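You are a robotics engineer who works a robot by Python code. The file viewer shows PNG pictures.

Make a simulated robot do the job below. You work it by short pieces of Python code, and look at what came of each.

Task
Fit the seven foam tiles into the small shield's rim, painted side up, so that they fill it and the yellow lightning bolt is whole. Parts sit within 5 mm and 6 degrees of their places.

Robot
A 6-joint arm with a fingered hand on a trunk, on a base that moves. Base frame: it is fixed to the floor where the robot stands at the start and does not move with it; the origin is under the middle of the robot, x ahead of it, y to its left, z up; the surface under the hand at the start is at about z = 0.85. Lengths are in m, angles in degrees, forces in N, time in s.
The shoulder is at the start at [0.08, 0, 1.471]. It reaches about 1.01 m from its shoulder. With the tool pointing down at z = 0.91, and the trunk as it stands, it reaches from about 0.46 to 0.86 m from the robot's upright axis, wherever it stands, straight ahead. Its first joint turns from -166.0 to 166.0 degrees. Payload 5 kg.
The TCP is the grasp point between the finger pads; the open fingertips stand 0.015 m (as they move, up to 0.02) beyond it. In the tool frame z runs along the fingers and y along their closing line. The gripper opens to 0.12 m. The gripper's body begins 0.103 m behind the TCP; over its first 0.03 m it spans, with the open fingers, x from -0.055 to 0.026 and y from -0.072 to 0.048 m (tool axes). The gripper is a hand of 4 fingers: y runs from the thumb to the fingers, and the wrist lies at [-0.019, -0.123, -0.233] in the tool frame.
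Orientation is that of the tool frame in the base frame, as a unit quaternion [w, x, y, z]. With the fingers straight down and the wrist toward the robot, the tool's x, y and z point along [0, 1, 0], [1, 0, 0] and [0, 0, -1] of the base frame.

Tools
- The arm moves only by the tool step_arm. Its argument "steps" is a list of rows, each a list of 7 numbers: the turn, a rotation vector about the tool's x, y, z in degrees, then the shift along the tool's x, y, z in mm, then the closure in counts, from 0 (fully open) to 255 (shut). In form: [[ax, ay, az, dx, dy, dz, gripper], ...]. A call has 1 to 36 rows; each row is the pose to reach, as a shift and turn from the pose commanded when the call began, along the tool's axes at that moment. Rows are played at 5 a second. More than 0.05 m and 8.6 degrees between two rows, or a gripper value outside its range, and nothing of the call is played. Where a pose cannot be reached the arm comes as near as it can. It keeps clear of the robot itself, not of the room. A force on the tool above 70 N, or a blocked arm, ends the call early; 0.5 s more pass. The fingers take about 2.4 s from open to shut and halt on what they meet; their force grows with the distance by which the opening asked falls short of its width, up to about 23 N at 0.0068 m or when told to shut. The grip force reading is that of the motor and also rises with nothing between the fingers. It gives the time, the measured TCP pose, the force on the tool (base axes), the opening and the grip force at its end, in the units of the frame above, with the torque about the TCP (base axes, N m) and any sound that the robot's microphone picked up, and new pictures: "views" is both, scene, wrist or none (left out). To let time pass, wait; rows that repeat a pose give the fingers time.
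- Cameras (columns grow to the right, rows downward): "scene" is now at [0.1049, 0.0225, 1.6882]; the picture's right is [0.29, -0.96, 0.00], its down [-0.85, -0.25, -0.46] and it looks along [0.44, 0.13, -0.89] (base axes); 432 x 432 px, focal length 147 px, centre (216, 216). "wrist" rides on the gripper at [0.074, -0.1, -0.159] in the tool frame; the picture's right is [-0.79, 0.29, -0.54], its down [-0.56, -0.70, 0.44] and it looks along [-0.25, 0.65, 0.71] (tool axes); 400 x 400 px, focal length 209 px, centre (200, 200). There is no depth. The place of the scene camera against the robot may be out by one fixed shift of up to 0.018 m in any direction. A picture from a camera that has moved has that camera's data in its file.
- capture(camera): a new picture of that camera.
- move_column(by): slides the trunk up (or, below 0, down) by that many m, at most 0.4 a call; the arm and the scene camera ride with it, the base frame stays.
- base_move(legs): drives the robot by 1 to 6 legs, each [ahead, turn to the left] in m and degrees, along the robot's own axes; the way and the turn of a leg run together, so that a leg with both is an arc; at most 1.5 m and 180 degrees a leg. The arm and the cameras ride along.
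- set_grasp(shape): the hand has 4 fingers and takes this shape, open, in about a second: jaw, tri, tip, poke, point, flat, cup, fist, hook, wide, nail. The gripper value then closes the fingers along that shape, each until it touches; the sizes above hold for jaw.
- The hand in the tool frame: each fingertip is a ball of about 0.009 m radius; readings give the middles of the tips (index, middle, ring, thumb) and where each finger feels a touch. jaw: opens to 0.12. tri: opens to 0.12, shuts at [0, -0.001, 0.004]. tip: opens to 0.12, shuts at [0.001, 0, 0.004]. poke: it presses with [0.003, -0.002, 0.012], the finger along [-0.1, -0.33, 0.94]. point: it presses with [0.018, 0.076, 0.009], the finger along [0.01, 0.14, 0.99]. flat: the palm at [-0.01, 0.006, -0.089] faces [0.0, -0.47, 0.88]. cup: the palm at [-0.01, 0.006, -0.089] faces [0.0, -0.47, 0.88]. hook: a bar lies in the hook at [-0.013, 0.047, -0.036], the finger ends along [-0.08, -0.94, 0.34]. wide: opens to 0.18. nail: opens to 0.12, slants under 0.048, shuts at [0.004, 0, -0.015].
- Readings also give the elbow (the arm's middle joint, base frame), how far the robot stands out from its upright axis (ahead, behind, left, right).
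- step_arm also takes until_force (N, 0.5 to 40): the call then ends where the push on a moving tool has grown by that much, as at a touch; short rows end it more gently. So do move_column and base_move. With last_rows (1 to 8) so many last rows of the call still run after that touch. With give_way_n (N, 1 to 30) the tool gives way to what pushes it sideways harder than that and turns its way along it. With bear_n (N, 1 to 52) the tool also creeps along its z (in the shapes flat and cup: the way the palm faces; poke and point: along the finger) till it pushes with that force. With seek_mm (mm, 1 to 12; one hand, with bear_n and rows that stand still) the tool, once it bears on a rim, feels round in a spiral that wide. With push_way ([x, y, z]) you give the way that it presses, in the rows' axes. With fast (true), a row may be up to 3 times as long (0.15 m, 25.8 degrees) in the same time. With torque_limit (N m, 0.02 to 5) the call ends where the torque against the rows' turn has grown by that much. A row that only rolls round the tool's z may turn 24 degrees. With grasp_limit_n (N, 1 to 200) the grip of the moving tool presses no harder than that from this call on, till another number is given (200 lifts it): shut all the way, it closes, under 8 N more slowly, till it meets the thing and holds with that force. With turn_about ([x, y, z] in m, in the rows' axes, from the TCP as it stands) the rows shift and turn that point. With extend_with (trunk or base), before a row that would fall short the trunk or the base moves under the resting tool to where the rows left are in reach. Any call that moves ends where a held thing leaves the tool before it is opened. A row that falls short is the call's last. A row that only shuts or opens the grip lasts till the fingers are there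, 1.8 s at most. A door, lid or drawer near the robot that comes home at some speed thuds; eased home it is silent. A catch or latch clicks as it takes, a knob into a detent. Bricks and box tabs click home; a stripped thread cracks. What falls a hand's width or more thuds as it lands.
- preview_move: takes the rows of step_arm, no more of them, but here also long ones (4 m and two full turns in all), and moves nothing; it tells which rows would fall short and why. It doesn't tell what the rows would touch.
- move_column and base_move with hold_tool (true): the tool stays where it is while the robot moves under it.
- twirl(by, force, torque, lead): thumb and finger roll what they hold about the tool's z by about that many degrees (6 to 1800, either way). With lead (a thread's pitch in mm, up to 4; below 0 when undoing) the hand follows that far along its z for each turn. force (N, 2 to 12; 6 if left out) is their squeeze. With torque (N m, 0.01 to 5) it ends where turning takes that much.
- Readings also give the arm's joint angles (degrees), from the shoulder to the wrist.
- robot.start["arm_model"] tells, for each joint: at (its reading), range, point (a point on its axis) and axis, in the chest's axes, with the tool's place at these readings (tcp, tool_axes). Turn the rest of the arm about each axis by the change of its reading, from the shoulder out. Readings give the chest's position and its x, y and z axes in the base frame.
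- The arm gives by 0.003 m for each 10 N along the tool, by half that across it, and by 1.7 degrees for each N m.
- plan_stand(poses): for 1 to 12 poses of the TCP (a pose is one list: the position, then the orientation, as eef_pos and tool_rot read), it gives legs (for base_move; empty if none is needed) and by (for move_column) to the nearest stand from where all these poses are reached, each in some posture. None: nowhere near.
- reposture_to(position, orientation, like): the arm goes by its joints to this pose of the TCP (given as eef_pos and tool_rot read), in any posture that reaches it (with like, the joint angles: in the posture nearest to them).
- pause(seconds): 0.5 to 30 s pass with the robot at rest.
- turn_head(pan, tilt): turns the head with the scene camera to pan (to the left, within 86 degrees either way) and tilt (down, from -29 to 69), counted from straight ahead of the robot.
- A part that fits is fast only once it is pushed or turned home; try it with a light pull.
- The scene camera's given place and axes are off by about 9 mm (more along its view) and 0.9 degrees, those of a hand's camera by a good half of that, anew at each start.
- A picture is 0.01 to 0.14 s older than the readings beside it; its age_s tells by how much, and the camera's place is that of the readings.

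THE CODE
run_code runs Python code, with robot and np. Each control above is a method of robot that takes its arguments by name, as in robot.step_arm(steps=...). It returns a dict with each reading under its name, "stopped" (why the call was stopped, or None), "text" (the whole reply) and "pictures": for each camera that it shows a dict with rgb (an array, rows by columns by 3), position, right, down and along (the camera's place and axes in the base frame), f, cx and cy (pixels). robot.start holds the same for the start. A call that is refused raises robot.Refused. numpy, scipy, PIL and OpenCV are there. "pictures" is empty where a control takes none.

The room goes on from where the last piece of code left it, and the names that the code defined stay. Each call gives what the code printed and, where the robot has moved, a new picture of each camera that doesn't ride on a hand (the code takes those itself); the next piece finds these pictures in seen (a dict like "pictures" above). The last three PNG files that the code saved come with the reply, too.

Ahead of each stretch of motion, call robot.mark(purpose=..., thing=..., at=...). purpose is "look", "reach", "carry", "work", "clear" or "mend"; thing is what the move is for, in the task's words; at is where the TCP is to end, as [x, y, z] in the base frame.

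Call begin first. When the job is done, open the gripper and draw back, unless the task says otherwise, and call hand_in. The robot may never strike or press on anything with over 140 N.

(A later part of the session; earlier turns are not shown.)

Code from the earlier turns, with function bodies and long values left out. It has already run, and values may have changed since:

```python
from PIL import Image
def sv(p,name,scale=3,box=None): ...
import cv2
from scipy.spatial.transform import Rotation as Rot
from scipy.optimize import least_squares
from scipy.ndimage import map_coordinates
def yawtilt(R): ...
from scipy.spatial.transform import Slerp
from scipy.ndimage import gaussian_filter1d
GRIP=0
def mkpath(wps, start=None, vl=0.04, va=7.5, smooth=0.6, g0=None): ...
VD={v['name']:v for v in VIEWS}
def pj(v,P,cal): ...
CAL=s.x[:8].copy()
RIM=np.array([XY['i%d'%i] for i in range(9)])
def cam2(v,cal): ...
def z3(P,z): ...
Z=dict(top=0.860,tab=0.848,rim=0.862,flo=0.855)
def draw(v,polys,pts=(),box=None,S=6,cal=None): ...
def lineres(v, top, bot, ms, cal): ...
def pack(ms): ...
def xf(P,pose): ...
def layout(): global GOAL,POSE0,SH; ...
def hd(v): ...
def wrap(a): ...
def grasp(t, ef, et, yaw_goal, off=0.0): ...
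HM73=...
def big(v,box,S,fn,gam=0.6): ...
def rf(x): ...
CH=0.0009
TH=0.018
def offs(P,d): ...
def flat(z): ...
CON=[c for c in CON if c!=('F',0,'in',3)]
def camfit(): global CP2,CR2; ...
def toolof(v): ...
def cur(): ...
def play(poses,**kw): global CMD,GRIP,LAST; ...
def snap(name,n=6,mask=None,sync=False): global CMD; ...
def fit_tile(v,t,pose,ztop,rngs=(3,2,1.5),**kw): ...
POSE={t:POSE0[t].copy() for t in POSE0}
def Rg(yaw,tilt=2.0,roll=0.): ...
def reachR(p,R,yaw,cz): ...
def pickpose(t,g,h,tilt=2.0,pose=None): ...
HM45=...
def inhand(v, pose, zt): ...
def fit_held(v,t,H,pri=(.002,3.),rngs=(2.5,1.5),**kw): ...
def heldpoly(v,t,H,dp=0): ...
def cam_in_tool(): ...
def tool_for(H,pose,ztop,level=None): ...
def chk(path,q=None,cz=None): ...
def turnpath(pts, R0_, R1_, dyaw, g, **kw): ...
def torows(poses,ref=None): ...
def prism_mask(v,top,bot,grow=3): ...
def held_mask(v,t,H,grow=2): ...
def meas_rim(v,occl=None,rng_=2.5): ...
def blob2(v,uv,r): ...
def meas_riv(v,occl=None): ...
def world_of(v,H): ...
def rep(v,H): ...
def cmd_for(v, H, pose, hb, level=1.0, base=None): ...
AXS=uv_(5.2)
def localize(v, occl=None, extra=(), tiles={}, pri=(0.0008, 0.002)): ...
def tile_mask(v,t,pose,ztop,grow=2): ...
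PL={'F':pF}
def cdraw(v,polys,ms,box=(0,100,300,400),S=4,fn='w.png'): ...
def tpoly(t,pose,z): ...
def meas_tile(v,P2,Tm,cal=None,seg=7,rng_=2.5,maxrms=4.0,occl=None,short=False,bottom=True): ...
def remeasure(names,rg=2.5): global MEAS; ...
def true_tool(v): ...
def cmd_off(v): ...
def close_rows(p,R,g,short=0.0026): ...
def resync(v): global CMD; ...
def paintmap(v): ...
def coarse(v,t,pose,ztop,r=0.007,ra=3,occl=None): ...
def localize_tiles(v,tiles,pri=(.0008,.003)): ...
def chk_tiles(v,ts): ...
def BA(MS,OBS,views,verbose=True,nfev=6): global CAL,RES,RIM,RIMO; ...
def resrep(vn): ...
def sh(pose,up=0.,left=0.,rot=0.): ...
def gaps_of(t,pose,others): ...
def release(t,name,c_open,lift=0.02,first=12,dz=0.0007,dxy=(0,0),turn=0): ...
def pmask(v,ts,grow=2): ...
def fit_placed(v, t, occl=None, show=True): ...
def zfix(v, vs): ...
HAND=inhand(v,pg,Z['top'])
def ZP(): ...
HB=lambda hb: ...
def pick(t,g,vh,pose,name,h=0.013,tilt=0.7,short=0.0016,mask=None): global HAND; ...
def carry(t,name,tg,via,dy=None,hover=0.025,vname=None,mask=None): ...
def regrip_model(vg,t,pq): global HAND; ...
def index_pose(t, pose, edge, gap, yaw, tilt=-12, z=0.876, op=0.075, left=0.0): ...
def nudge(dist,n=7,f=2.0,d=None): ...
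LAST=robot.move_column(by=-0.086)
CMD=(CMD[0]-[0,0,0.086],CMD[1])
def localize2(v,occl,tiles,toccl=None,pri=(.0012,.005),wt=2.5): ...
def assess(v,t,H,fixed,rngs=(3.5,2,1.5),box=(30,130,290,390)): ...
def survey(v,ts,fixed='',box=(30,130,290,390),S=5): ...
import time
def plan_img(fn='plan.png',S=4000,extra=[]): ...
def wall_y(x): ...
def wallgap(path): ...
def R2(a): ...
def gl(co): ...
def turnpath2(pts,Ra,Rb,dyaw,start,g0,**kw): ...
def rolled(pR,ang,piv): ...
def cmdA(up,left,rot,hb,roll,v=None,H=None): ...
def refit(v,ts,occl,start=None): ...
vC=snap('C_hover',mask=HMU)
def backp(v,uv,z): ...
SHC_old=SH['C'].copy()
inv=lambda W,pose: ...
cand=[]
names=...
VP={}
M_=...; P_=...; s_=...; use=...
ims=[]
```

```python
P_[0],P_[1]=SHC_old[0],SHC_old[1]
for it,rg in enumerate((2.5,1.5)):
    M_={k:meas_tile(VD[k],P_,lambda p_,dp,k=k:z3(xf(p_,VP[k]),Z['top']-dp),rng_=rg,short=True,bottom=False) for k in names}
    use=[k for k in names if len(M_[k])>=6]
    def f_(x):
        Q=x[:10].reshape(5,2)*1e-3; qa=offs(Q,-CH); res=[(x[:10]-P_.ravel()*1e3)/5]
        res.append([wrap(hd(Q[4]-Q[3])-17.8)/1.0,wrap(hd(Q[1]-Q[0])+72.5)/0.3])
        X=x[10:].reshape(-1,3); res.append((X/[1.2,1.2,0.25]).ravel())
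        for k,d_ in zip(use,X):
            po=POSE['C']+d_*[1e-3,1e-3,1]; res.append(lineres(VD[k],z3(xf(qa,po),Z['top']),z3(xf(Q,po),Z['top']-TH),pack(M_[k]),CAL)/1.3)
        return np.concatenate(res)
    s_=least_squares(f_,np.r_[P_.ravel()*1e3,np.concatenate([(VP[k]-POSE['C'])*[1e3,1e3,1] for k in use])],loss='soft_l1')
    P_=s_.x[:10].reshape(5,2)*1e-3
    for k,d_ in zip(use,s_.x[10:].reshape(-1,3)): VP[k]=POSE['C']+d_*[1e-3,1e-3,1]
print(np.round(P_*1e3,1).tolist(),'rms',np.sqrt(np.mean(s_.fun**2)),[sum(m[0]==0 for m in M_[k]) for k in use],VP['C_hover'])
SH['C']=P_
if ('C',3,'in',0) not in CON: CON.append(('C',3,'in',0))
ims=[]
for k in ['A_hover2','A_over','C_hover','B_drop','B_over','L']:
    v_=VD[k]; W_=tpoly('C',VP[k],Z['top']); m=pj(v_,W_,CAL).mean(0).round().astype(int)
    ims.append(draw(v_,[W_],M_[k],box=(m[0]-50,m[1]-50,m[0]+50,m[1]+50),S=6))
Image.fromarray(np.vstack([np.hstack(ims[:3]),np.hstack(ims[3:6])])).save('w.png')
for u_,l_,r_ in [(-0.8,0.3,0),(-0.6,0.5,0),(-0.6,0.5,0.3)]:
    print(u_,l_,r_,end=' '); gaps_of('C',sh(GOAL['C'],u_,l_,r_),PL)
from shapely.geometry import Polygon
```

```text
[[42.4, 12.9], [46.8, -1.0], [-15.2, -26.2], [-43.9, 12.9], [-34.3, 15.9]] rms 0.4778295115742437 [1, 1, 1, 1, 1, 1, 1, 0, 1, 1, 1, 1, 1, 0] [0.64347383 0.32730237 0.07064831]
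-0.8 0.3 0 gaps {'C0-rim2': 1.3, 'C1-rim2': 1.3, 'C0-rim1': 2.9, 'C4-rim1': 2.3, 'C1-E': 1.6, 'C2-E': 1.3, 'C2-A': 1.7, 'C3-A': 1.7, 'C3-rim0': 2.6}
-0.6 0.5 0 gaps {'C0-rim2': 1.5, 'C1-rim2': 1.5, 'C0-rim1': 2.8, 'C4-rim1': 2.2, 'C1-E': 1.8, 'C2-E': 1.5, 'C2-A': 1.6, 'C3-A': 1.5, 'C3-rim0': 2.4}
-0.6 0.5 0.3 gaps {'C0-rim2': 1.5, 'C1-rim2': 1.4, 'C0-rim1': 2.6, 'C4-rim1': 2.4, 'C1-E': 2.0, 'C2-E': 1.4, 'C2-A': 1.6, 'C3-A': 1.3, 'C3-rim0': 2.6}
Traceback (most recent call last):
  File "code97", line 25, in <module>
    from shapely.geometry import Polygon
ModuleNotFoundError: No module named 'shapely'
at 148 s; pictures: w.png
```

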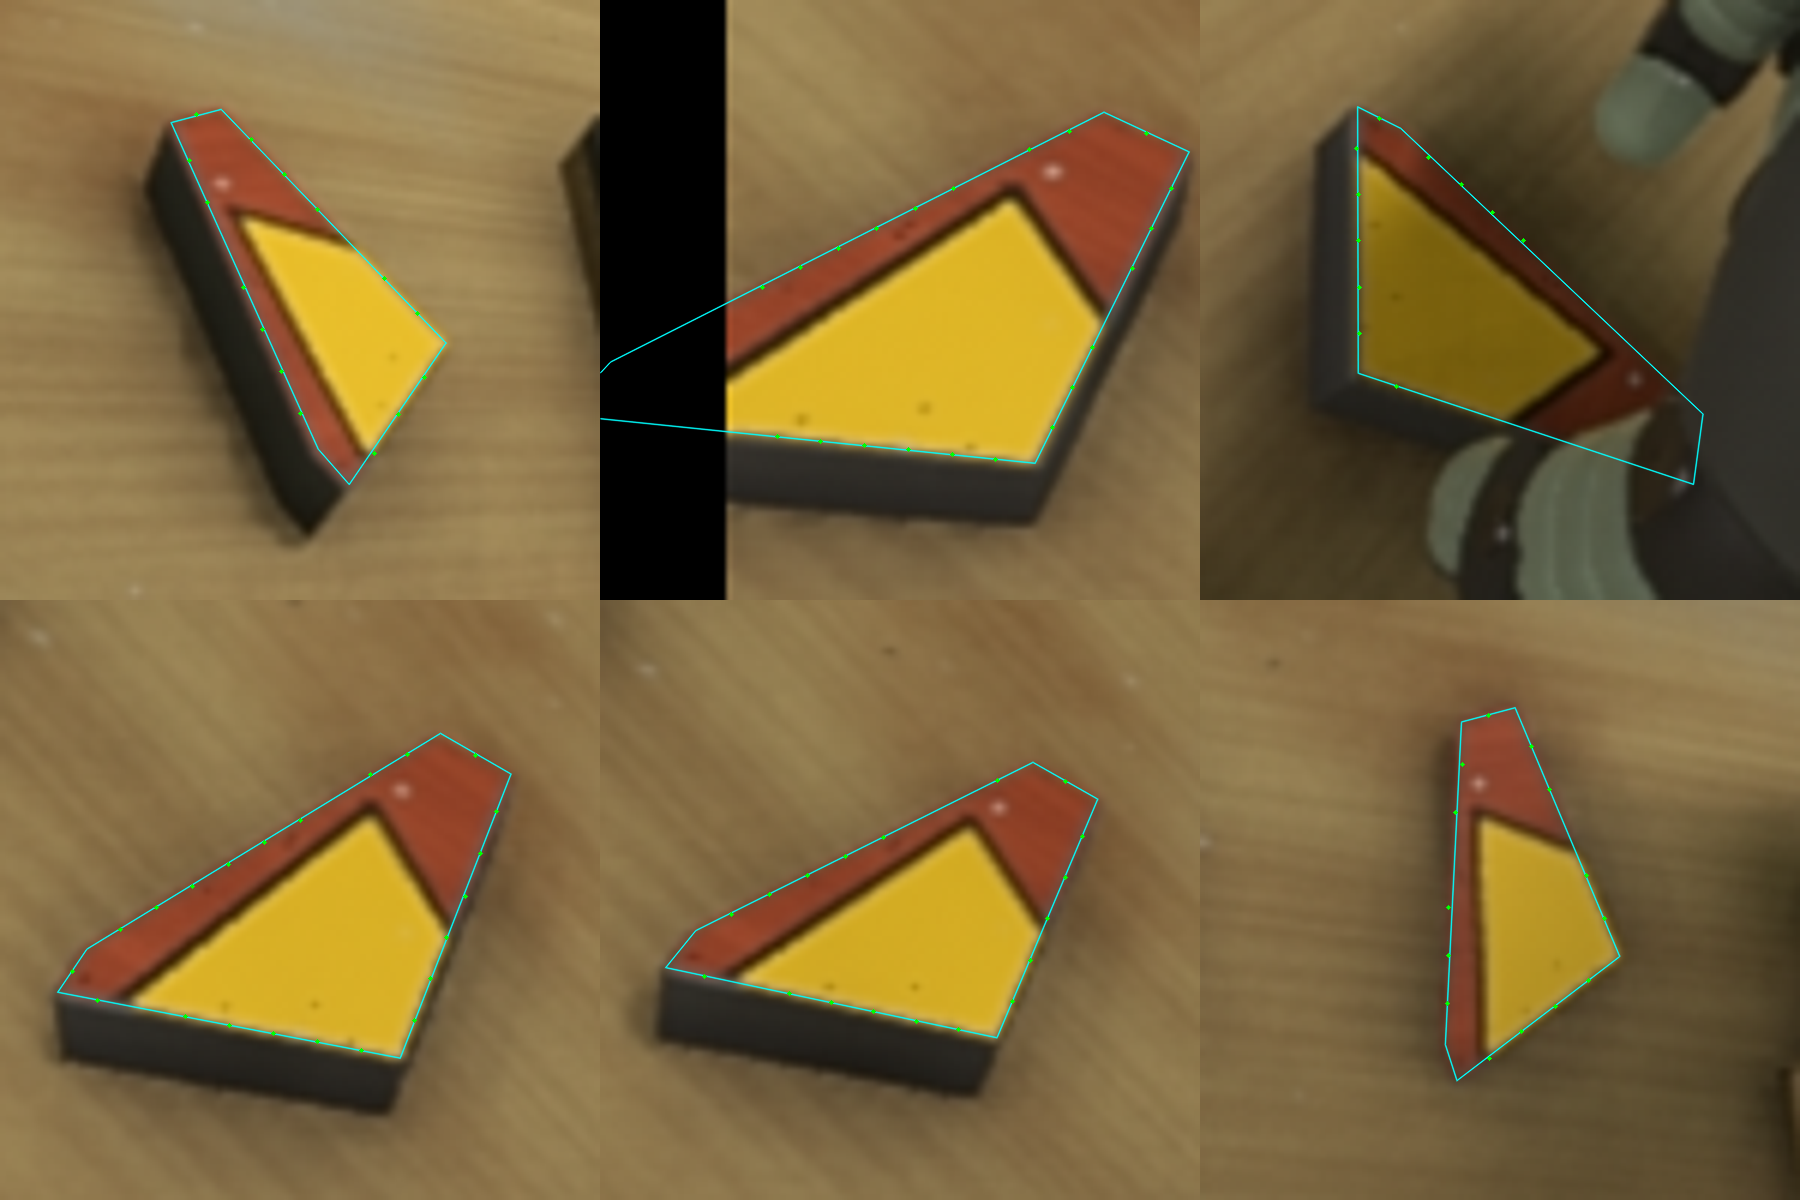

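```python
gC=grasp('C',4,1,-7); print(gC)
pC=VP['C_hover'].copy(); pC[2]=0.0
vg,pq=pick('C',gC,vC,pC,'C_grip',mask=HM45)
print(LAST['opening'],LAST['finger_force'],GRIP)
big(vg,(140,180,240,280),10,'b1.png',gam=0.55)
```

```text
{'c': array([ 0.00206849, -0.00174045]), 'a': np.float64(99.48290959440926), 'w': np.float64(0.03349880315312134), 'info': 'fric -12 13 margins [32.  44.8] [47.2 19.7]'}
{'stopped': None, 'clock': 149.6, 'eef_pos': [0.6465, 0.3269, 0.8668], 'wrist_force': [0.2, 0.5, 0.0], 'opening': 0.0564, 'finger_force': 0.0, 'joint angles': [-18.7, 45.1, 0.0, 32.5, 38.8, -74.6, -90.3]} yaw/tilt [np.float64(99.4), array([0.7, 0.2])]
{'stopped': None, 'clock': 152.5, 'eef_pos': [0.6467, 0.3268, 0.8669], 'wrist_force': [0.3, -0.8, 0.0], 'opening': 0.0335, 'finger_force': 2.9, 'joint angles': [-18.7, 45.1, 0.0, 32.7, 38.7, -74.7, -90.2]} yaw/tilt [np.float64(99.3), array([0.7, 0.2])]
[[0.0014, 0.0232, 0.0042], [-0.0114, -0.0043, -0.0603], [-0.0329, -0.0072, -0.0715], [-0.0009, -0.026, 0.0034]] [[0.0018, 0.0157, 0.0038], None, None, [0.0025, -0.0179, 0.0029]]
C_grip picture-cmd [-0.56 -1.24  0.61] [-0.09  0.09 -0.05] reading-cmd [ 0.91  0.91 -0.73] [-0.02  0.06 -0.19]
z fix -0.48
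C pose [641.87 326.15   1.27] sd [0.17 0.24 0.6 ] n [0 3 5 1 2] rms 0.37
0.0335 2.9 190
at 152 s; pictures: scene, w.png, b1.png
```

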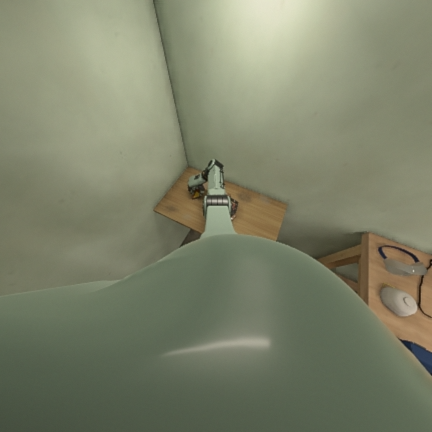

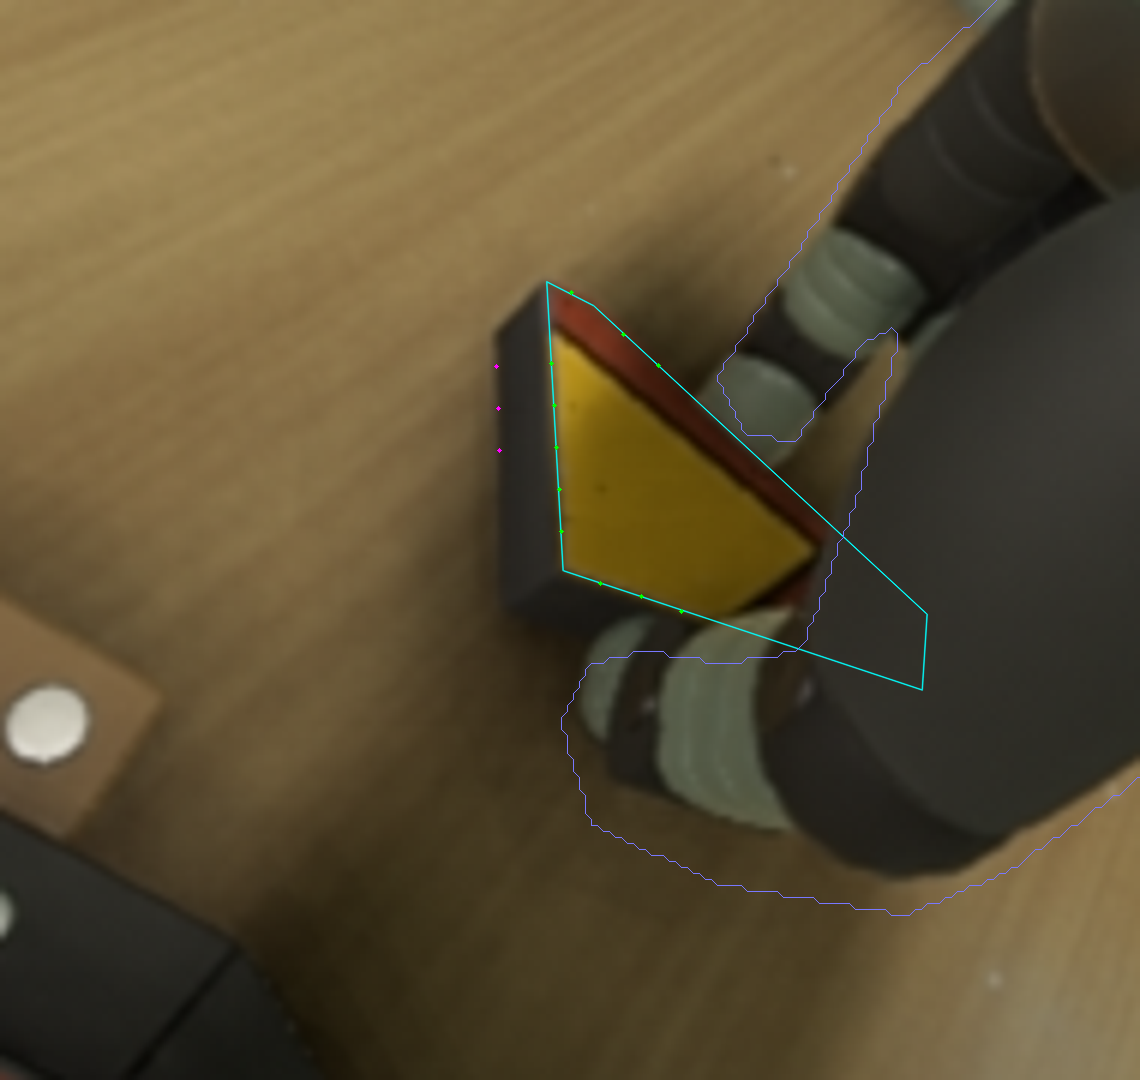

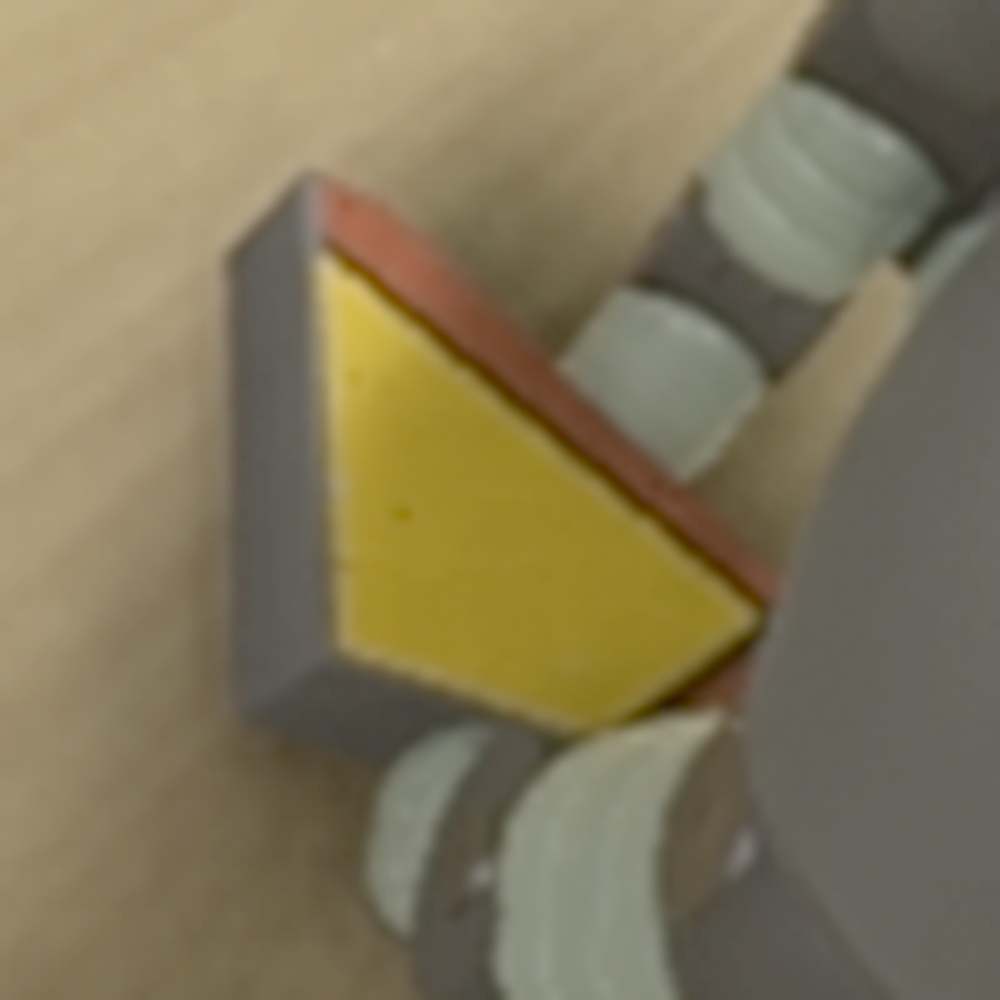

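```python
HM33=HM45.copy()
cv2.circle(HM33,(206,220),12,1,-1)
cv2.fillPoly(HM33,[np.array([[176,262],[179,255],[186,251],[196,252],[204,251],[214,250],[216,262],[190,275]],np.int32)],1)
vg['mask']=HM33
def yel(v):
    if 'yel' not in v: a=v['rgb'].astype(float); v['yel']=a[...,1]-a[...,2]
    return v['yel']
def meas_line(v,A3,B3,rg=2.0,seg=7,mg=4):
    a,b=pj(v,A3,CAL),pj(v,B3,CAL); L=np.linalg.norm(b-a); d=(b-a)/L; n=np.array([d[1],-d[0]]); out=[]
    ns=int((L-2*mg)/seg)
    if ns<1: return out
    ed=np.linspace(mg,L-mg,ns+1); ts=np.arange(-rg-1.5,rg+1.51,0.25); mk=cv2.dilate(v['mask'],np.ones((3,3),np.uint8))
    for k in range(ns):
        uv=a+np.linspace(ed[k],ed[k+1],7)[:,None,None]*d+ts[None,:,None]*n
        if uv.min()<1 or uv.max()>399 or mk[uv[...,1].astype(int),uv[...,0].astype(int)].any(): continue
        pr=map_coordinates(yel(v),[uv[...,1]-.5,uv[...,0]-.5],order=3).mean(0); g=np.abs(gaussian_filter1d(pr,2.5,order=1,mode='nearest')); q=int(np.argmax(g))
        if q<3 or q>len(g)-4 or pr.max()-pr.min()<40: continue
        t0=ts[q]+0.125*(g[q-1]-g[q+1])/(g[q-1]-2*g[q]+g[q+1]); out.append(a+d*(ed[k]+ed[k+1])/2+t0*n)
    return out
inv=lambda W,pose:(W-pose[:2])@R2(pose[2])
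YP=np.array([inv(backp(vC,uv,Z['top']),VP['C_hover']) for uv in [(161,218.3),(201.3,250.6),(185.5,262)]])
LN=[]
for i in (0,1):
    pts=[]; a_,b_=YP[i],YP[i+1]; n_=np.array([(b_-a_)[1],-(b_-a_)[0]])/np.linalg.norm(b_-a_)
    for k in use:
        m_=meas_line(VD[k],z3(xf(a_[None],VP[k]),Z['top'])[0],z3(xf(b_[None],VP[k]),Z['top'])[0])
        q_=[inv(backp(VD[k],uv,Z['top']),VP[k]) for uv in m_]; pts+=q_
        if q_: print(i,k,np.round((np.array(q_)-a_)@n_*1e3,2))
    pts=np.array(pts); c_=pts.mean(0); d_=np.linalg.svd(pts-c_)[2][0]
    LN.append(np.array([c_+d_*((a_-c_)@d_),c_+d_*((b_-c_)@d_)])); print('rms',np.std((pts-c_)@[d_[1],-d_[0]])*1e3)
def fit_C(v,H,pri=(.002,1.0),zpri=.0005,rngs=(3,2,1.5),rz=3.):
    c,R=cam2(v,CAL); P=SH['C']; pa=offs(P,-CH); o0=c+R@H[0]; Rw=R@H[1]; x=np.zeros(6)
    def W(p,dp,x): return o0+x[:3]+(z3(p,-dp)@(Rot.from_rotvec(x[3:],degrees=True).as_matrix()@Rw).T)
    for rg in rngs:
        ms=meas_tile(v,P,lambda p,dp:W(p,dp,x),rng_=rg,short=True,bottom=False); pk=pack(ms)
        ml=[meas_line(v,*W(l,0,x),rg=rg) for l in LN]
        def f(x):
            r=[lineres(v,W(pa,0,x),W(P,TH-.0004,x),pk,CAL),x/[pri[0],pri[0],zpri,pri[1],pri[1],rz]]
            for l,m in zip(LN,ml):
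                if m: a,b=pj(v,W(l,0,x),CAL); d=(b-a)/np.linalg.norm(b-a); r.append((np.array(m)-a)@[d[1],-d[0]]/0.15)
            return np.concatenate(r)
        s=least_squares(f,x,x_scale=[.001]*3+[1]*3,loss='soft_l1'); x=s.x
    sd=np.sqrt(np.diag(np.linalg.inv(s.jac.T@s.jac)))
    print('held shift',np.round(x*[1e3,1e3,1e3,1,1,1],2),'sd',np.round(sd*[1e3,1e3,1e3,1,1,1],2),'n',np.bincount([m[0] for m in ms],minlength=5),[len(m) for m in ml],'rms %.2f'%np.sqrt(np.mean(s.fun**2)))
    return (R.T@(o0+x[:3]-c),R.T@Rot.from_rotvec(x[3:],degrees=True).as_matrix()@Rw),ms+[(0,1,uv,0) for m in ml for uv in m]
print('check on hover'); Hh,_=fit_C(vC,inhand(vC,VP['C_hover'],Z['top']),pri=(.002,0.01),zpri=1e-5)
HC,ms=fit_C(vg,HAND,pri=(.002,0.01),zpri=1e-5); rep(vg,HC)
time.sleep(1.5)
vg2=snap('C_grip_b',mask=HM33); HCb,_=fit_C(vg2,HC,pri=(.002,0.01),zpri=1e-5)
cdraw(vg,[heldpoly(vg,'C',HC)],ms,box=(130,170,260,290),S=8)
```

```text
0 L [-0.27  0.03 -0.03  0.02]
0 B_over [-0.31 -0.14  0.03  0.17  0.3 ]
0 B_in [-0.36 -0.32 -0.04  0.14  0.29]
0 B_drop [-0.32 -0.25 -0.14 -0.    0.1   0.29]
0 B_push [-0.35 -0.21 -0.07  0.09  0.27]
0 A_hover2 [-0.41 -0.34 -0.11  0.1   0.27]
0 A_grip2 [-0.26 -0.26  0.01  0.19  0.22]
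0 C_hover [-0.36 -0.28 -0.2  -0.12  0.    0.11]
0 A_over [-0.09 -0.07  0.02  0.14  0.2   0.26]
0 A_push [-0.42 -0.29 -0.2  -0.11 -0.04  0.06  0.25]
0 A_level [-0.25 -0.16  0.02  0.07  0.14  0.23]
0 A_done [-0.37 -0.28 -0.11  0.    0.13  0.27]
0 A_hover [-0.31 -0.22 -0.12 -0.04  0.07  0.22  0.31]
0 A_down [-0.47 -0.36 -0.29 -0.23 -0.12 -0.04  0.02  0.09  0.25]
rms 0.07279281164124272
1 L [0.38]
1 B_over [0.58]
1 B_in [0.68]
1 B_drop [0.75 0.64]
1 B_push [0.62 0.65]
1 A_hover2 [0.23]
1 A_grip2 [0.08]
1 A_over [0.67 0.66]
1 A_push [0.49 0.4 ]
1 A_level [0.58 0.59]
1 A_done [0.58 0.49]
1 A_hover [0.13 0.17 0.19]
rms 0.2030848053658361
check on hover
held shift [-0.    0.14  0.    0.    0.    0.34] sd [0.24 0.09 0.01 0.01 0.01 0.29] n [0 1 5 1 4] [6, 0] rms 0.44
held shift [-0.07  0.09 -0.   -0.    0.   -0.01] sd [0.27 0.36 0.01 0.01 0.01 0.84] n [0 0 5 1 2] [2, 0] rms 0.69
tile at [641.8  326.24 869.56] yaw 1.26 normal [0. 0.] bottom over floor -10.8
C_grip_b picture-cmd [-0.56 -1.24  0.61] [-0.09  0.09 -0.05] reading-cmd [ 0.91  0.91 -0.73] [-0.02  0.06 -0.19]
held shift [ 0.01  0.   -0.   -0.    0.    0.  ] sd [0.27 0.36 0.01 0.01 0.01 0.84] n [0 0 5 1 2] [2, 0] rms 0.71
at 152 s; pictures: w.png
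```

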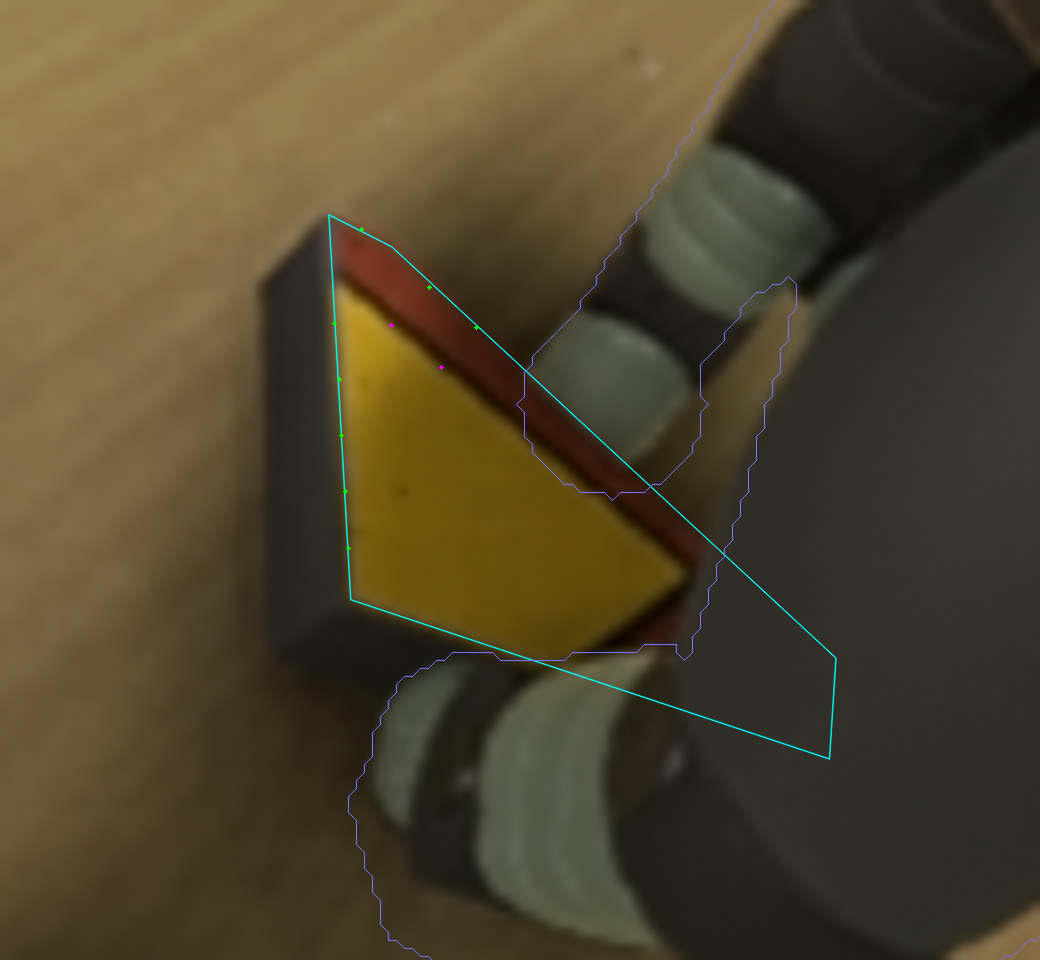

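```python
HM33=HM45.copy()
cv2.circle(HM33,(206,220),11,1,-1)
cv2.fillPoly(HM33,[np.array([[176,262],[180,256],[187,253],[196,254],[200,255],[206,253],[214,251],[216,262],[190,275]],np.int32)],1)
HM33L=HM33.copy(); cv2.fillPoly(HM33L,[np.array([[188,208],[214,232],[215,245],[210,250],[180,240]],np.int32)],0)
_ml=meas_line
def meas_line(v,A3,B3,**kw):
    m0=v['mask']
    if m0 is HM33: v['mask']=HM33L
    try: return _ml(v,A3,B3,**kw)
    finally: v['mask']=m0
vg['mask']=HM33
HC,ms=fit_C(vg,HAND,pri=(.002,0.01),zpri=1e-5); rep(vg,HC); HAND=HC
cdraw(vg,[heldpoly(vg,'C',HC)],ms,box=(130,170,260,290),S=8)
tgC=sh(GOAL['C'],-0.6,0.45,0.1); gaps_of('C',tgC,PL)
print(tool_for(HAND,tgC,ZP()+0.025)[0],yawtilt(tool_for(HAND,tgC,ZP()+0.025)[1]))
```

```text
held shift [ 0.04 -0.15 -0.   -0.    0.   -0.58] sd [0.21 0.09 0.01 0.01 0.01 0.29] n [0 1 5 1 2] [6, 0] rms 0.67
tile at [641.91 326.   869.56] yaw 0.69 normal [0. 0.] bottom over floor -10.8
gaps {'C0-rim2': 1.4, 'C1-rim2': 1.4, 'C0-rim1': 2.7, 'C4-rim1': 2.2, 'C1-E': 1.8, 'C2-E': 1.5, 'C2-A': 1.6, 'C3-A': 1.5, 'C3-rim0': 2.5}
[0.64823723 0.09650652 0.90489166] (np.float64(-7.643717245256984), array([ 0.01775658, -0.6359873 ]))
at 152 s; pictures: w.png
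```

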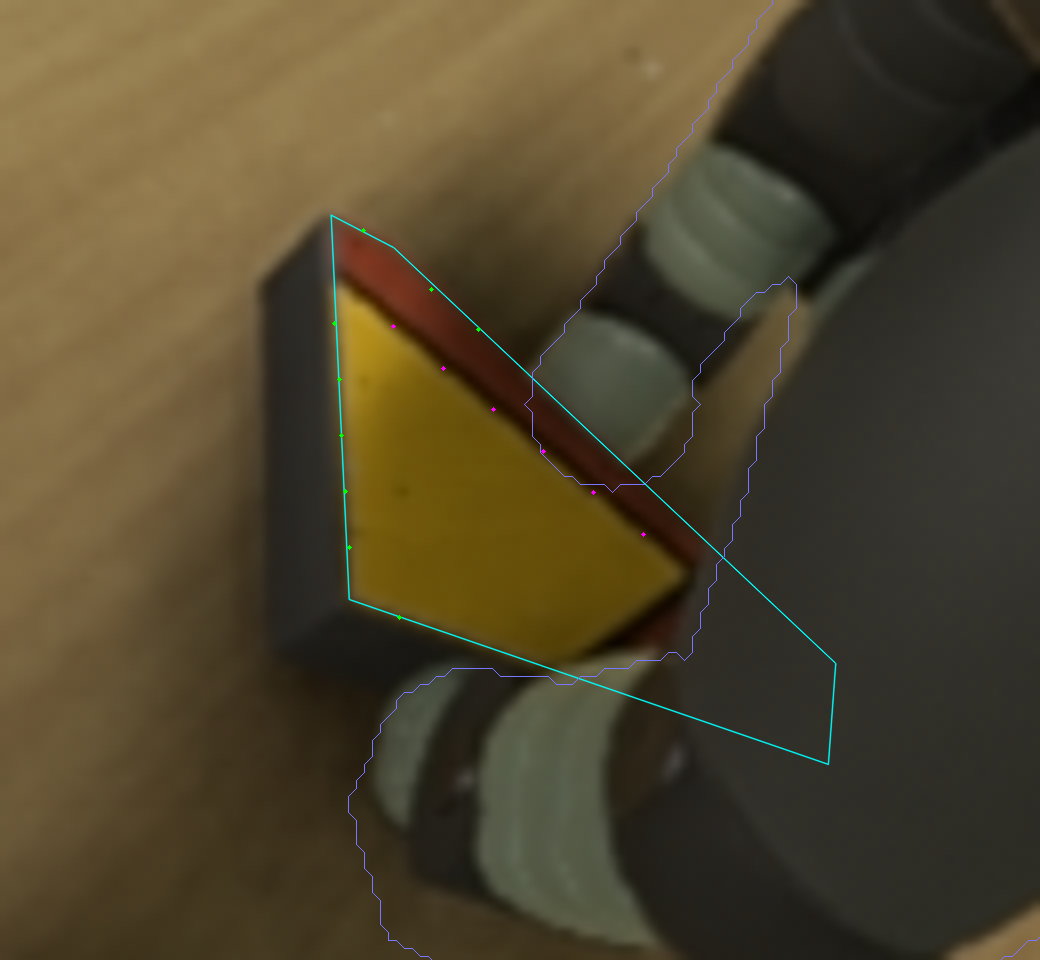

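```python
p0=CMD[0]
vo=carry('C','foam tile C',tgC,[(p0+[0,-0.001,0.018],0,0.015),(p0+[0,-0.028,0.045],0.15,0.03),(np.array([0.648,0.122,0.913]),0.92,0.04)],hover=0.025,mask=HM33)
def assessC(v,H,fixed='DBG',box=(30,130,290,390),refits='AE'):
    H,ms=fit_C(v,H); hm=held_mask(v,'C',H)
    top=prism_mask(v,heldpoly(v,'C',H),heldpoly(v,'C',H,0.017),0)
    localize2(v,hm|pmask(v,PL),fixed,top); pt=rep(v,H); gaps_of('C',pt,PL)
    e=refit(v,refits,top); gaps_of('C',pt,{**PL,**e})
    cdraw(v,[heldpoly(v,'C',H),z3(RIM,Z['rim'])]+[tpoly(o,PL[o],ZP()) for o in PL],ms,box=box,S=5)
    return H,pt,e
HC2,ptC,e_=assessC(vo,HAND)
```

```text
[0.64879242 0.09774939 0.90428321] (np.float64(-7.643717245256984), array([ 0.01775658, -0.6359873 ]))
17 every row is in reach
{'stopped': None, 'clock': 156.4, 'eef_pos': [0.6479, 0.0991, 0.9031], 'wrist_force': [0.4, -0.5, -0.1], 'opening': 0.0315, 'finger_force': 2.9, 'joint angles': [-12.1, 10.8, 0.0, 95.6, -12.5, -70.8, 20.5]} yaw/tilt [np.float64(-8.0), array([ 0.2, -0.7])]
[[0.0021, 0.016, 0.004], None, None, [0.0016, -0.0184, 0.003]]
C_over picture-cmd [-0.48 -0.07  0.34] [ 0.27 -0.06 -0.25] reading-cmd [-0.89  1.35 -1.18] [ 0.18 -0.11 -0.31]
held shift [-0.64  0.   -0.   -0.14 -0.21 -0.44] sd [0.33 0.25 0.47 0.75 0.56 0.6 ] n [0 1 6 1 2] [6, 0] rms 0.27
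dv [ 0.99  0.3   0.41 -0.66 -0.79 -1.53] n 0 26 0 {'D': 16, 'B': 38, 'G': 26} rms 0.39
tile at [650.81 100.77 906.76] yaw -107.01 normal [-0.19 -0.1 ] bottom over floor 26.4
gaps {'C0-rim2': 2.9, 'C1-rim2': 3.1, 'C0-rim1': 3.3, 'C4-rim1': 2.0, 'C1-E': 1.8, 'C2-E': 2.2, 'C2-A': 0.2, 'C3-A': 0.6, 'C3-rim0': 1.7}
A pose [647.29 173.48 120.63] sd [0.08 0.08 0.18] n [9 8 5 0] rms 0.42
   off goal: up -1.8 left 0.7 rot 0.2
E pose [ 603.44  100.95 -110.01] sd [0.06 0.09 0.1 ] n [ 1  1 15  9  4] rms 0.63
   off goal: up -1.2 left 0.4 rot 0.3
gaps {'C0-rim2': 2.9, 'C1-rim2': 3.1, 'C0-rim1': 3.3, 'C4-rim1': 2.0, 'C1-E': 1.6, 'C2-E': 2.0, 'C2-A': 0.3, 'C3-A': 0.9, 'C3-rim0': 1.7}
at 156 s; pictures: scene, w.png
```

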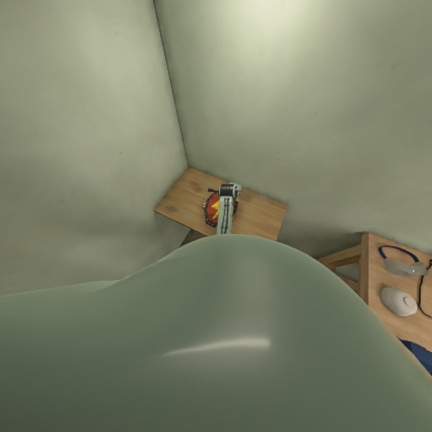

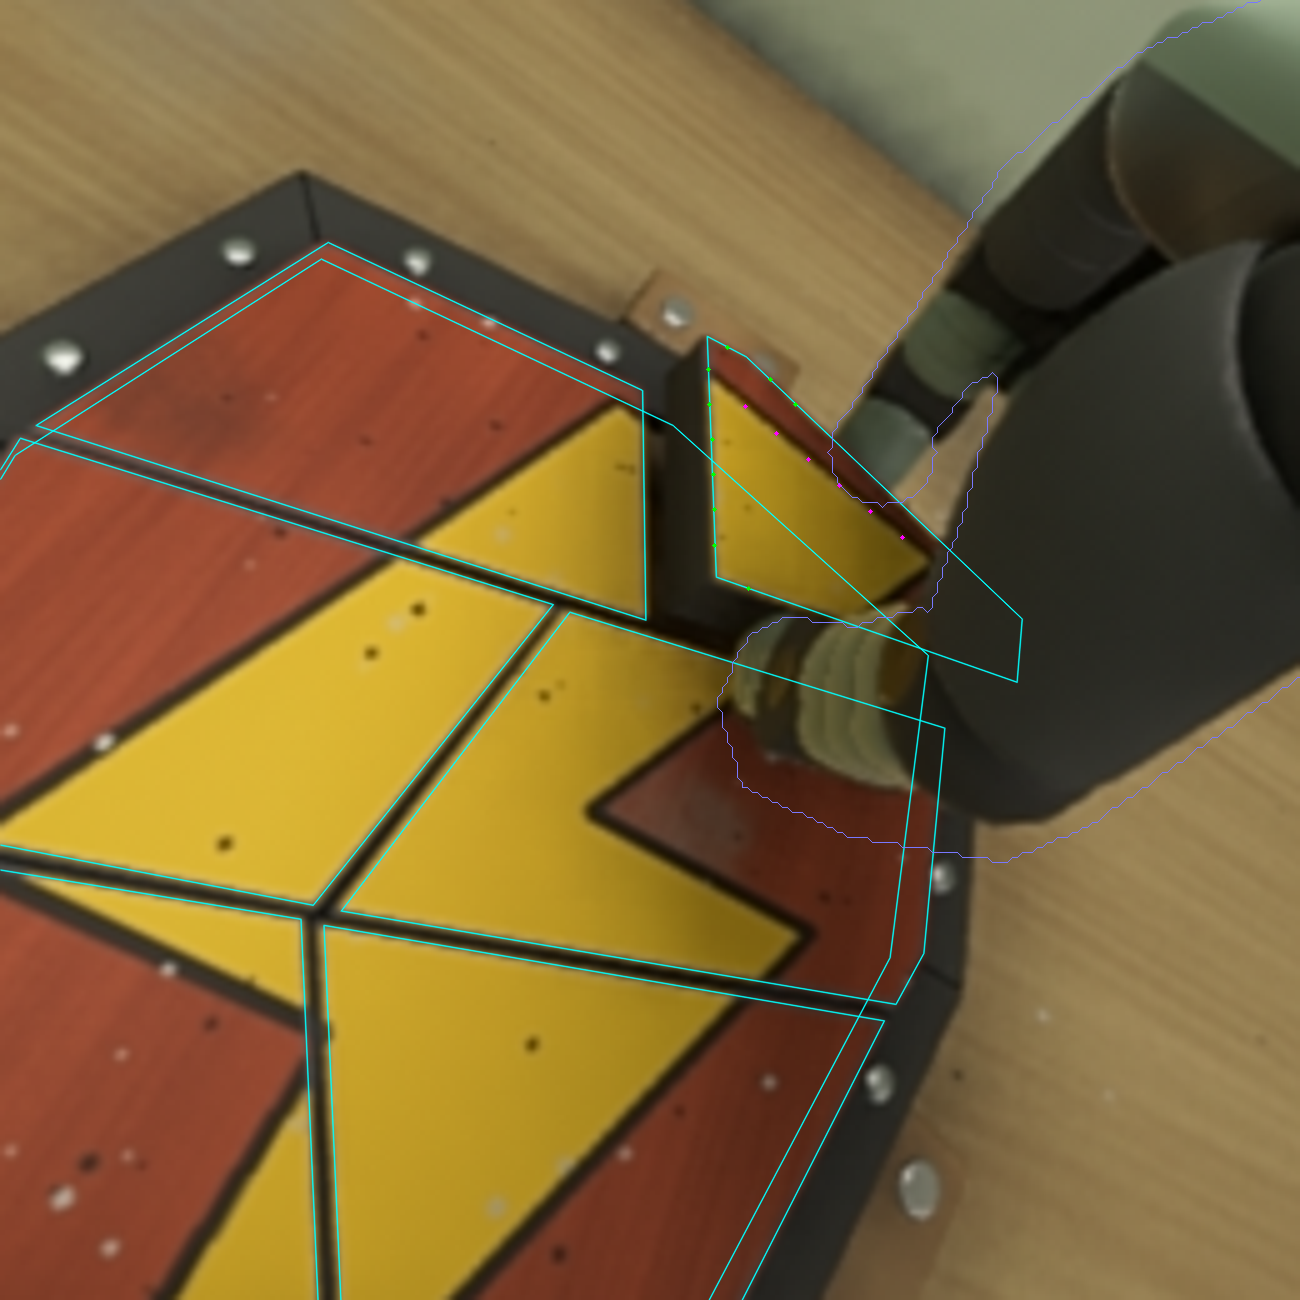

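```python
PL['A']=(PL['A']+2*e_['A'])/3; PL['E']=(PL['E']+e_['E'])/2
tgC=sh(GOAL['C'],-0.55,0.55,0.1); gaps_of('C',tgC,PL)
P3=cmd_for(vo,HC2,tgC,0.0193,level=0.7); print(CMD[0],P3[0],yawtilt(P3[1]))
p0,Rc=CMD; sl=Slerp([0,1],Rot.from_matrix([Rc,P3[1]]))
path=[(p0+(P3[0]-p0)*[b_,b_,a_],sl(b_).as_matrix(),GRIP) for a_,b_ in ((0.3,0.6),(0.65,0.95),(0.9,1),(1,1))]
robot.mark(purpose='carry',thing='foam tile C',at=P3[0].tolist())
r=play(path); print(r.get('touch'))
vq=snap('C_in',mask=HM33)
HC3,ptC,e_=assessC(vq,HC2)
```

```text
gaps {'C0-rim2': 1.5, 'C1-rim2': 1.5, 'C0-rim1': 2.7, 'C4-rim1': 2.2, 'C1-E': 1.8, 'C2-E': 1.5, 'C2-A': 1.6, 'C3-A': 1.6, 'C3-rim0': 2.4}
[0.64879242 0.09774939 0.90428321] [0.64855894 0.09634032 0.89723006] (np.float64(-7.014048434885498), array([-0.04679494, -0.50327877]))
{'stopped': None, 'clock': 157.5, 'eef_pos': [0.648, 0.0956, 0.8986], 'wrist_force': [-0.5, 0.5, 1.3], 'opening': 0.0315, 'finger_force': 2.8, 'joint angles': [-11.7, 10.9, 0.0, 94.4, -11.8, -70.0, 19.3]} yaw/tilt [np.float64(-7.0), array([ 0.2, -0.3])]
[[0.0018, 0.0164, 0.0035], None, None, [0.0034, -0.0198, 0.0053]]
C_in picture-cmd [0.63 0.24 0.11] [ 0.05  0.32 -0.01] reading-cmd [-0.56 -0.74  1.37] [0.27 0.25 0.04]
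held shift [-0.01 -0.01  0.02 -0.11 -0.24 -0.02] sd [0.33 0.25 0.47 0.75 0.57 0.59] n [0 1 6 1 2] [6, 0] rms 0.66
dv [-0.25  0.1   0.8  -0.24 -1.82 -2.53] n 0 26 0 {'D': 15, 'B': 36, 'G': 26} rms 0.34
tile at [650.46  99.67 899.79] yaw -106.09 normal [0.1  0.28] bottom over floor 19.4
gaps {'C0-rim2': 1.8, 'C1-rim2': 1.7, 'C0-rim1': 2.6, 'C4-rim1': 2.6, 'C1-E': 2.0, 'C2-E': 1.3, 'C2-A': 1.4, 'C3-A': 1.1, 'C3-rim0': 2.7}
A pose [647.36 173.44 120.54] sd [0.08 0.08 0.17] n [9 8 4 0] rms 0.41
   off goal: up -1.7 left 0.7 rot 0.1
E pose [ 603.47  100.98 -110.02] sd [0.06 0.09 0.1 ] n [ 1  1 15 10  2] rms 0.59
   off goal: up -1.2 left 0.5 rot 0.3
gaps {'C0-rim2': 1.8, 'C1-rim2': 1.7, 'C0-rim1': 2.6, 'C4-rim1': 2.6, 'C1-E': 1.8, 'C2-E': 1.1, 'C2-A': 1.4, 'C3-A': 1.2, 'C3-rim0': 2.7}
at 157 s; pictures: scene, w.png
```

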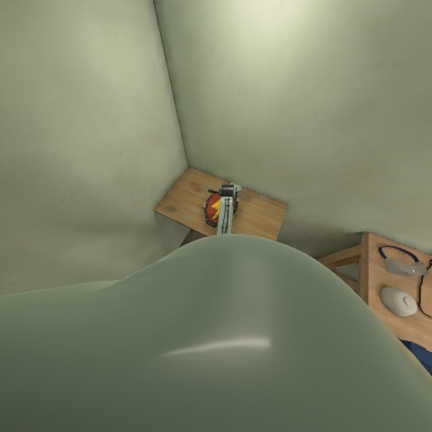

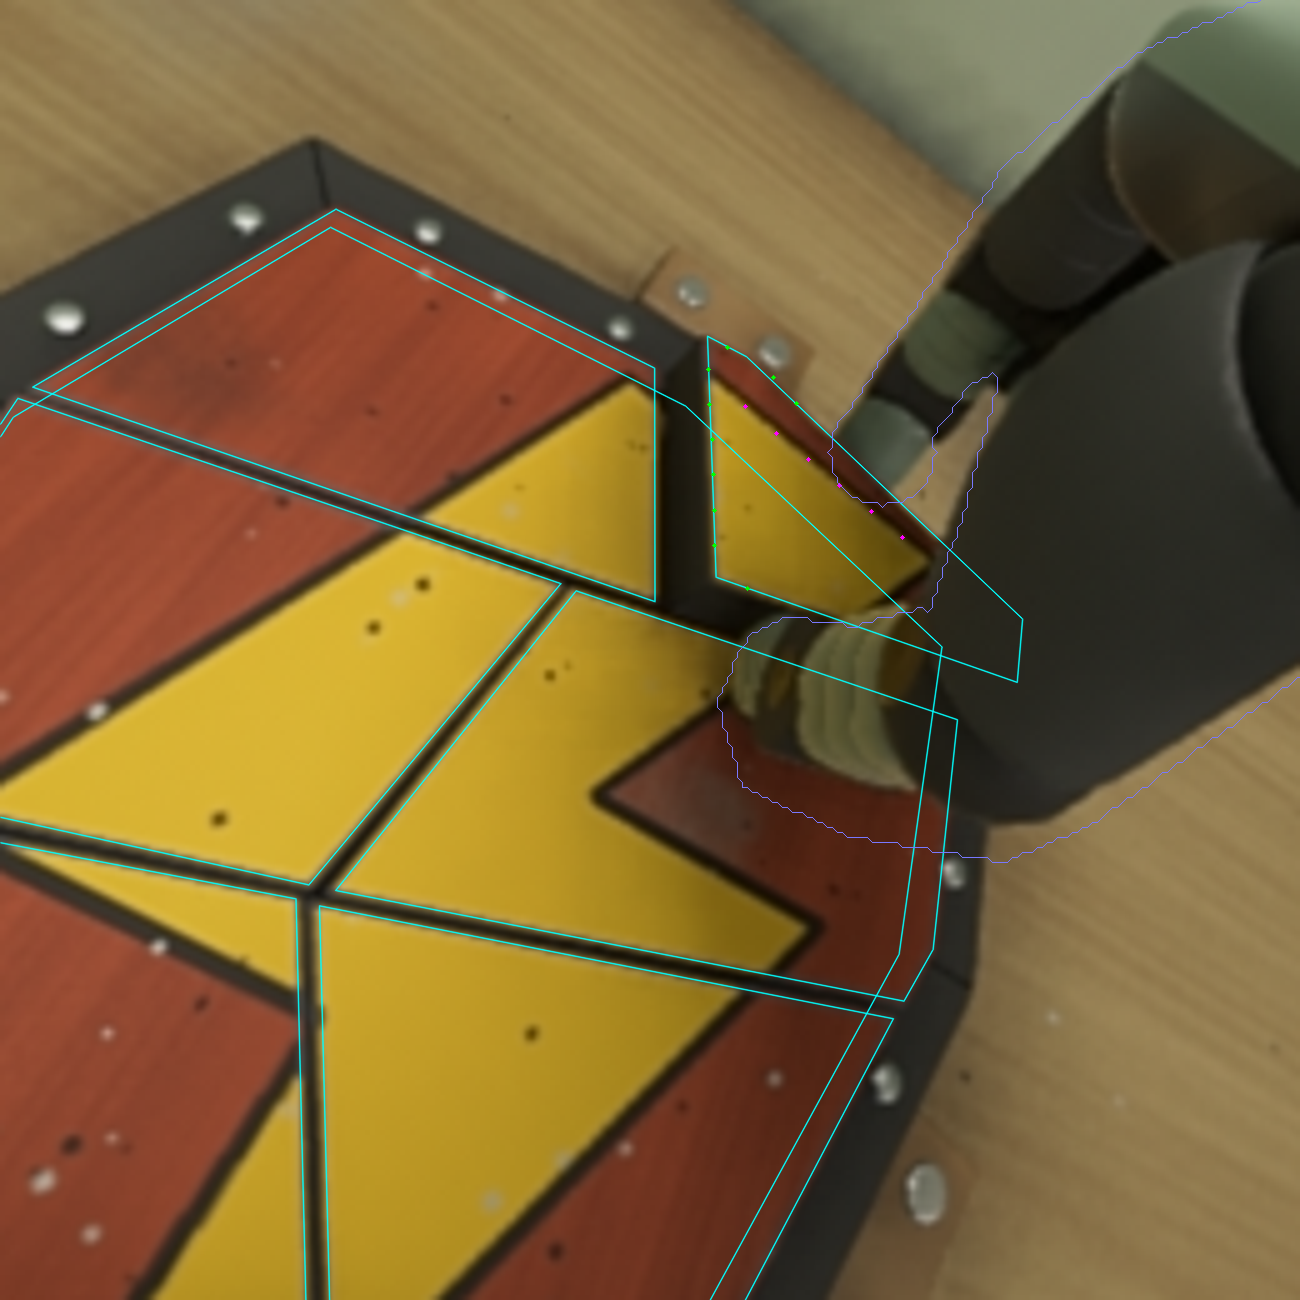

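```python
PL['A']=(PL['A']+e_['A'])/2; PL['E']=(PL['E']+e_['E'])/2
p0,Rc=CMD; g0=GRIP; q0=p0+np.r_[0.0004*AXS,0.0007]; pl=q0+[0,0.0,0.026]
path=[(q0,Rc,g0),(q0+[0,0,0.0002],Rc,g0-12),(q0+[0,0,0.0005],Rc,g0-24)]+mkpath([(pl,Rc,96,0.009)],start=(q0+[0,0,0.0005],Rc),g0=g0-24,smooth=0.4)
robot.mark(purpose='clear',thing='foam tile C',at=pl.tolist())
r=play(path); print(r.get('touch'), r.get('sound'))
vr=snap('C_done',mask=HM73)
PL['C']=sh(GOAL['C'],-0.8,0.7,0.3)
localize2(vr,pmask(vr,PL),'DGB')
e_=refit(vr,'AE',None)
Hc,ms=fit_C(vr,inhand(vr,PL['C'],ZP()),pri=(.003,0.01),zpri=1e-5); pc_=rep(vr,Hc); gaps_of('C',pc_,{**PL,**e_})
cdraw(vr,[tpoly(t_,e_[t_],ZP()) for t_ in e_]+[tpoly('C',pc_,ZP())],ms,box=(60,160,280,380),S=5); sv(vr,'full.png',3)
```

```text
{'stopped': None, 'clock': 159.9, 'eef_pos': [0.6496, 0.0969, 0.9234], 'wrist_force': [-0.2, -0.1, 0.1], 'opening': 0.0709, 'finger_force': 0.2, 'joint angles': [-11.7, 11.6, 0.0, 97.8, -11.6, -74.0, 18.4]} yaw/tilt [np.float64(-7.0), array([ 0.2, -0.3])]
None None
C_done picture-cmd [0.62 0.28 0.19] [ 0.15  0.37 -0.  ] reading-cmd [ 0.64  0.52 -0.53] [0.27 0.25 0.04]
dv [ 0.66 -0.51 -0.64 -2.19 -2.79 -1.43] n 0 29 0 {'D': 14, 'G': 32, 'B': 34} rms 0.42
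A pose [647.25 173.42 120.57] sd [0.09 0.09 0.2 ] n [8 8 5 0] rms 0.39
   off goal: up -1.9 left 0.7 rot 0.1
E pose [ 603.39  101.02 -110.04] sd [0.07 0.09 0.12] n [ 0  1 14  9  4] rms 0.49
   off goal: up -1.3 left 0.5 rot 0.3
held shift [-0.54 -0.25  0.   -0.   -0.    0.52] sd [0.09 0.18 0.01 0.01 0.01 0.3 ] n [0 0 0 0 5] [5, 1] rms 0.39
tile at [649.74  99.27 881.69] yaw -105.66 normal [-0.  0.] bottom over floor 1.3
gaps {'C0-rim2': 1.4, 'C1-rim2': 1.2, 'C0-rim1': 2.9, 'C4-rim1': 3.4, 'C1-E': 1.5, 'C2-E': 0.3, 'C2-A': 1.6, 'C3-A': 1.1, 'C3-rim0': 3.7}
at 160 s; pictures: scene, w.png, full.png
```

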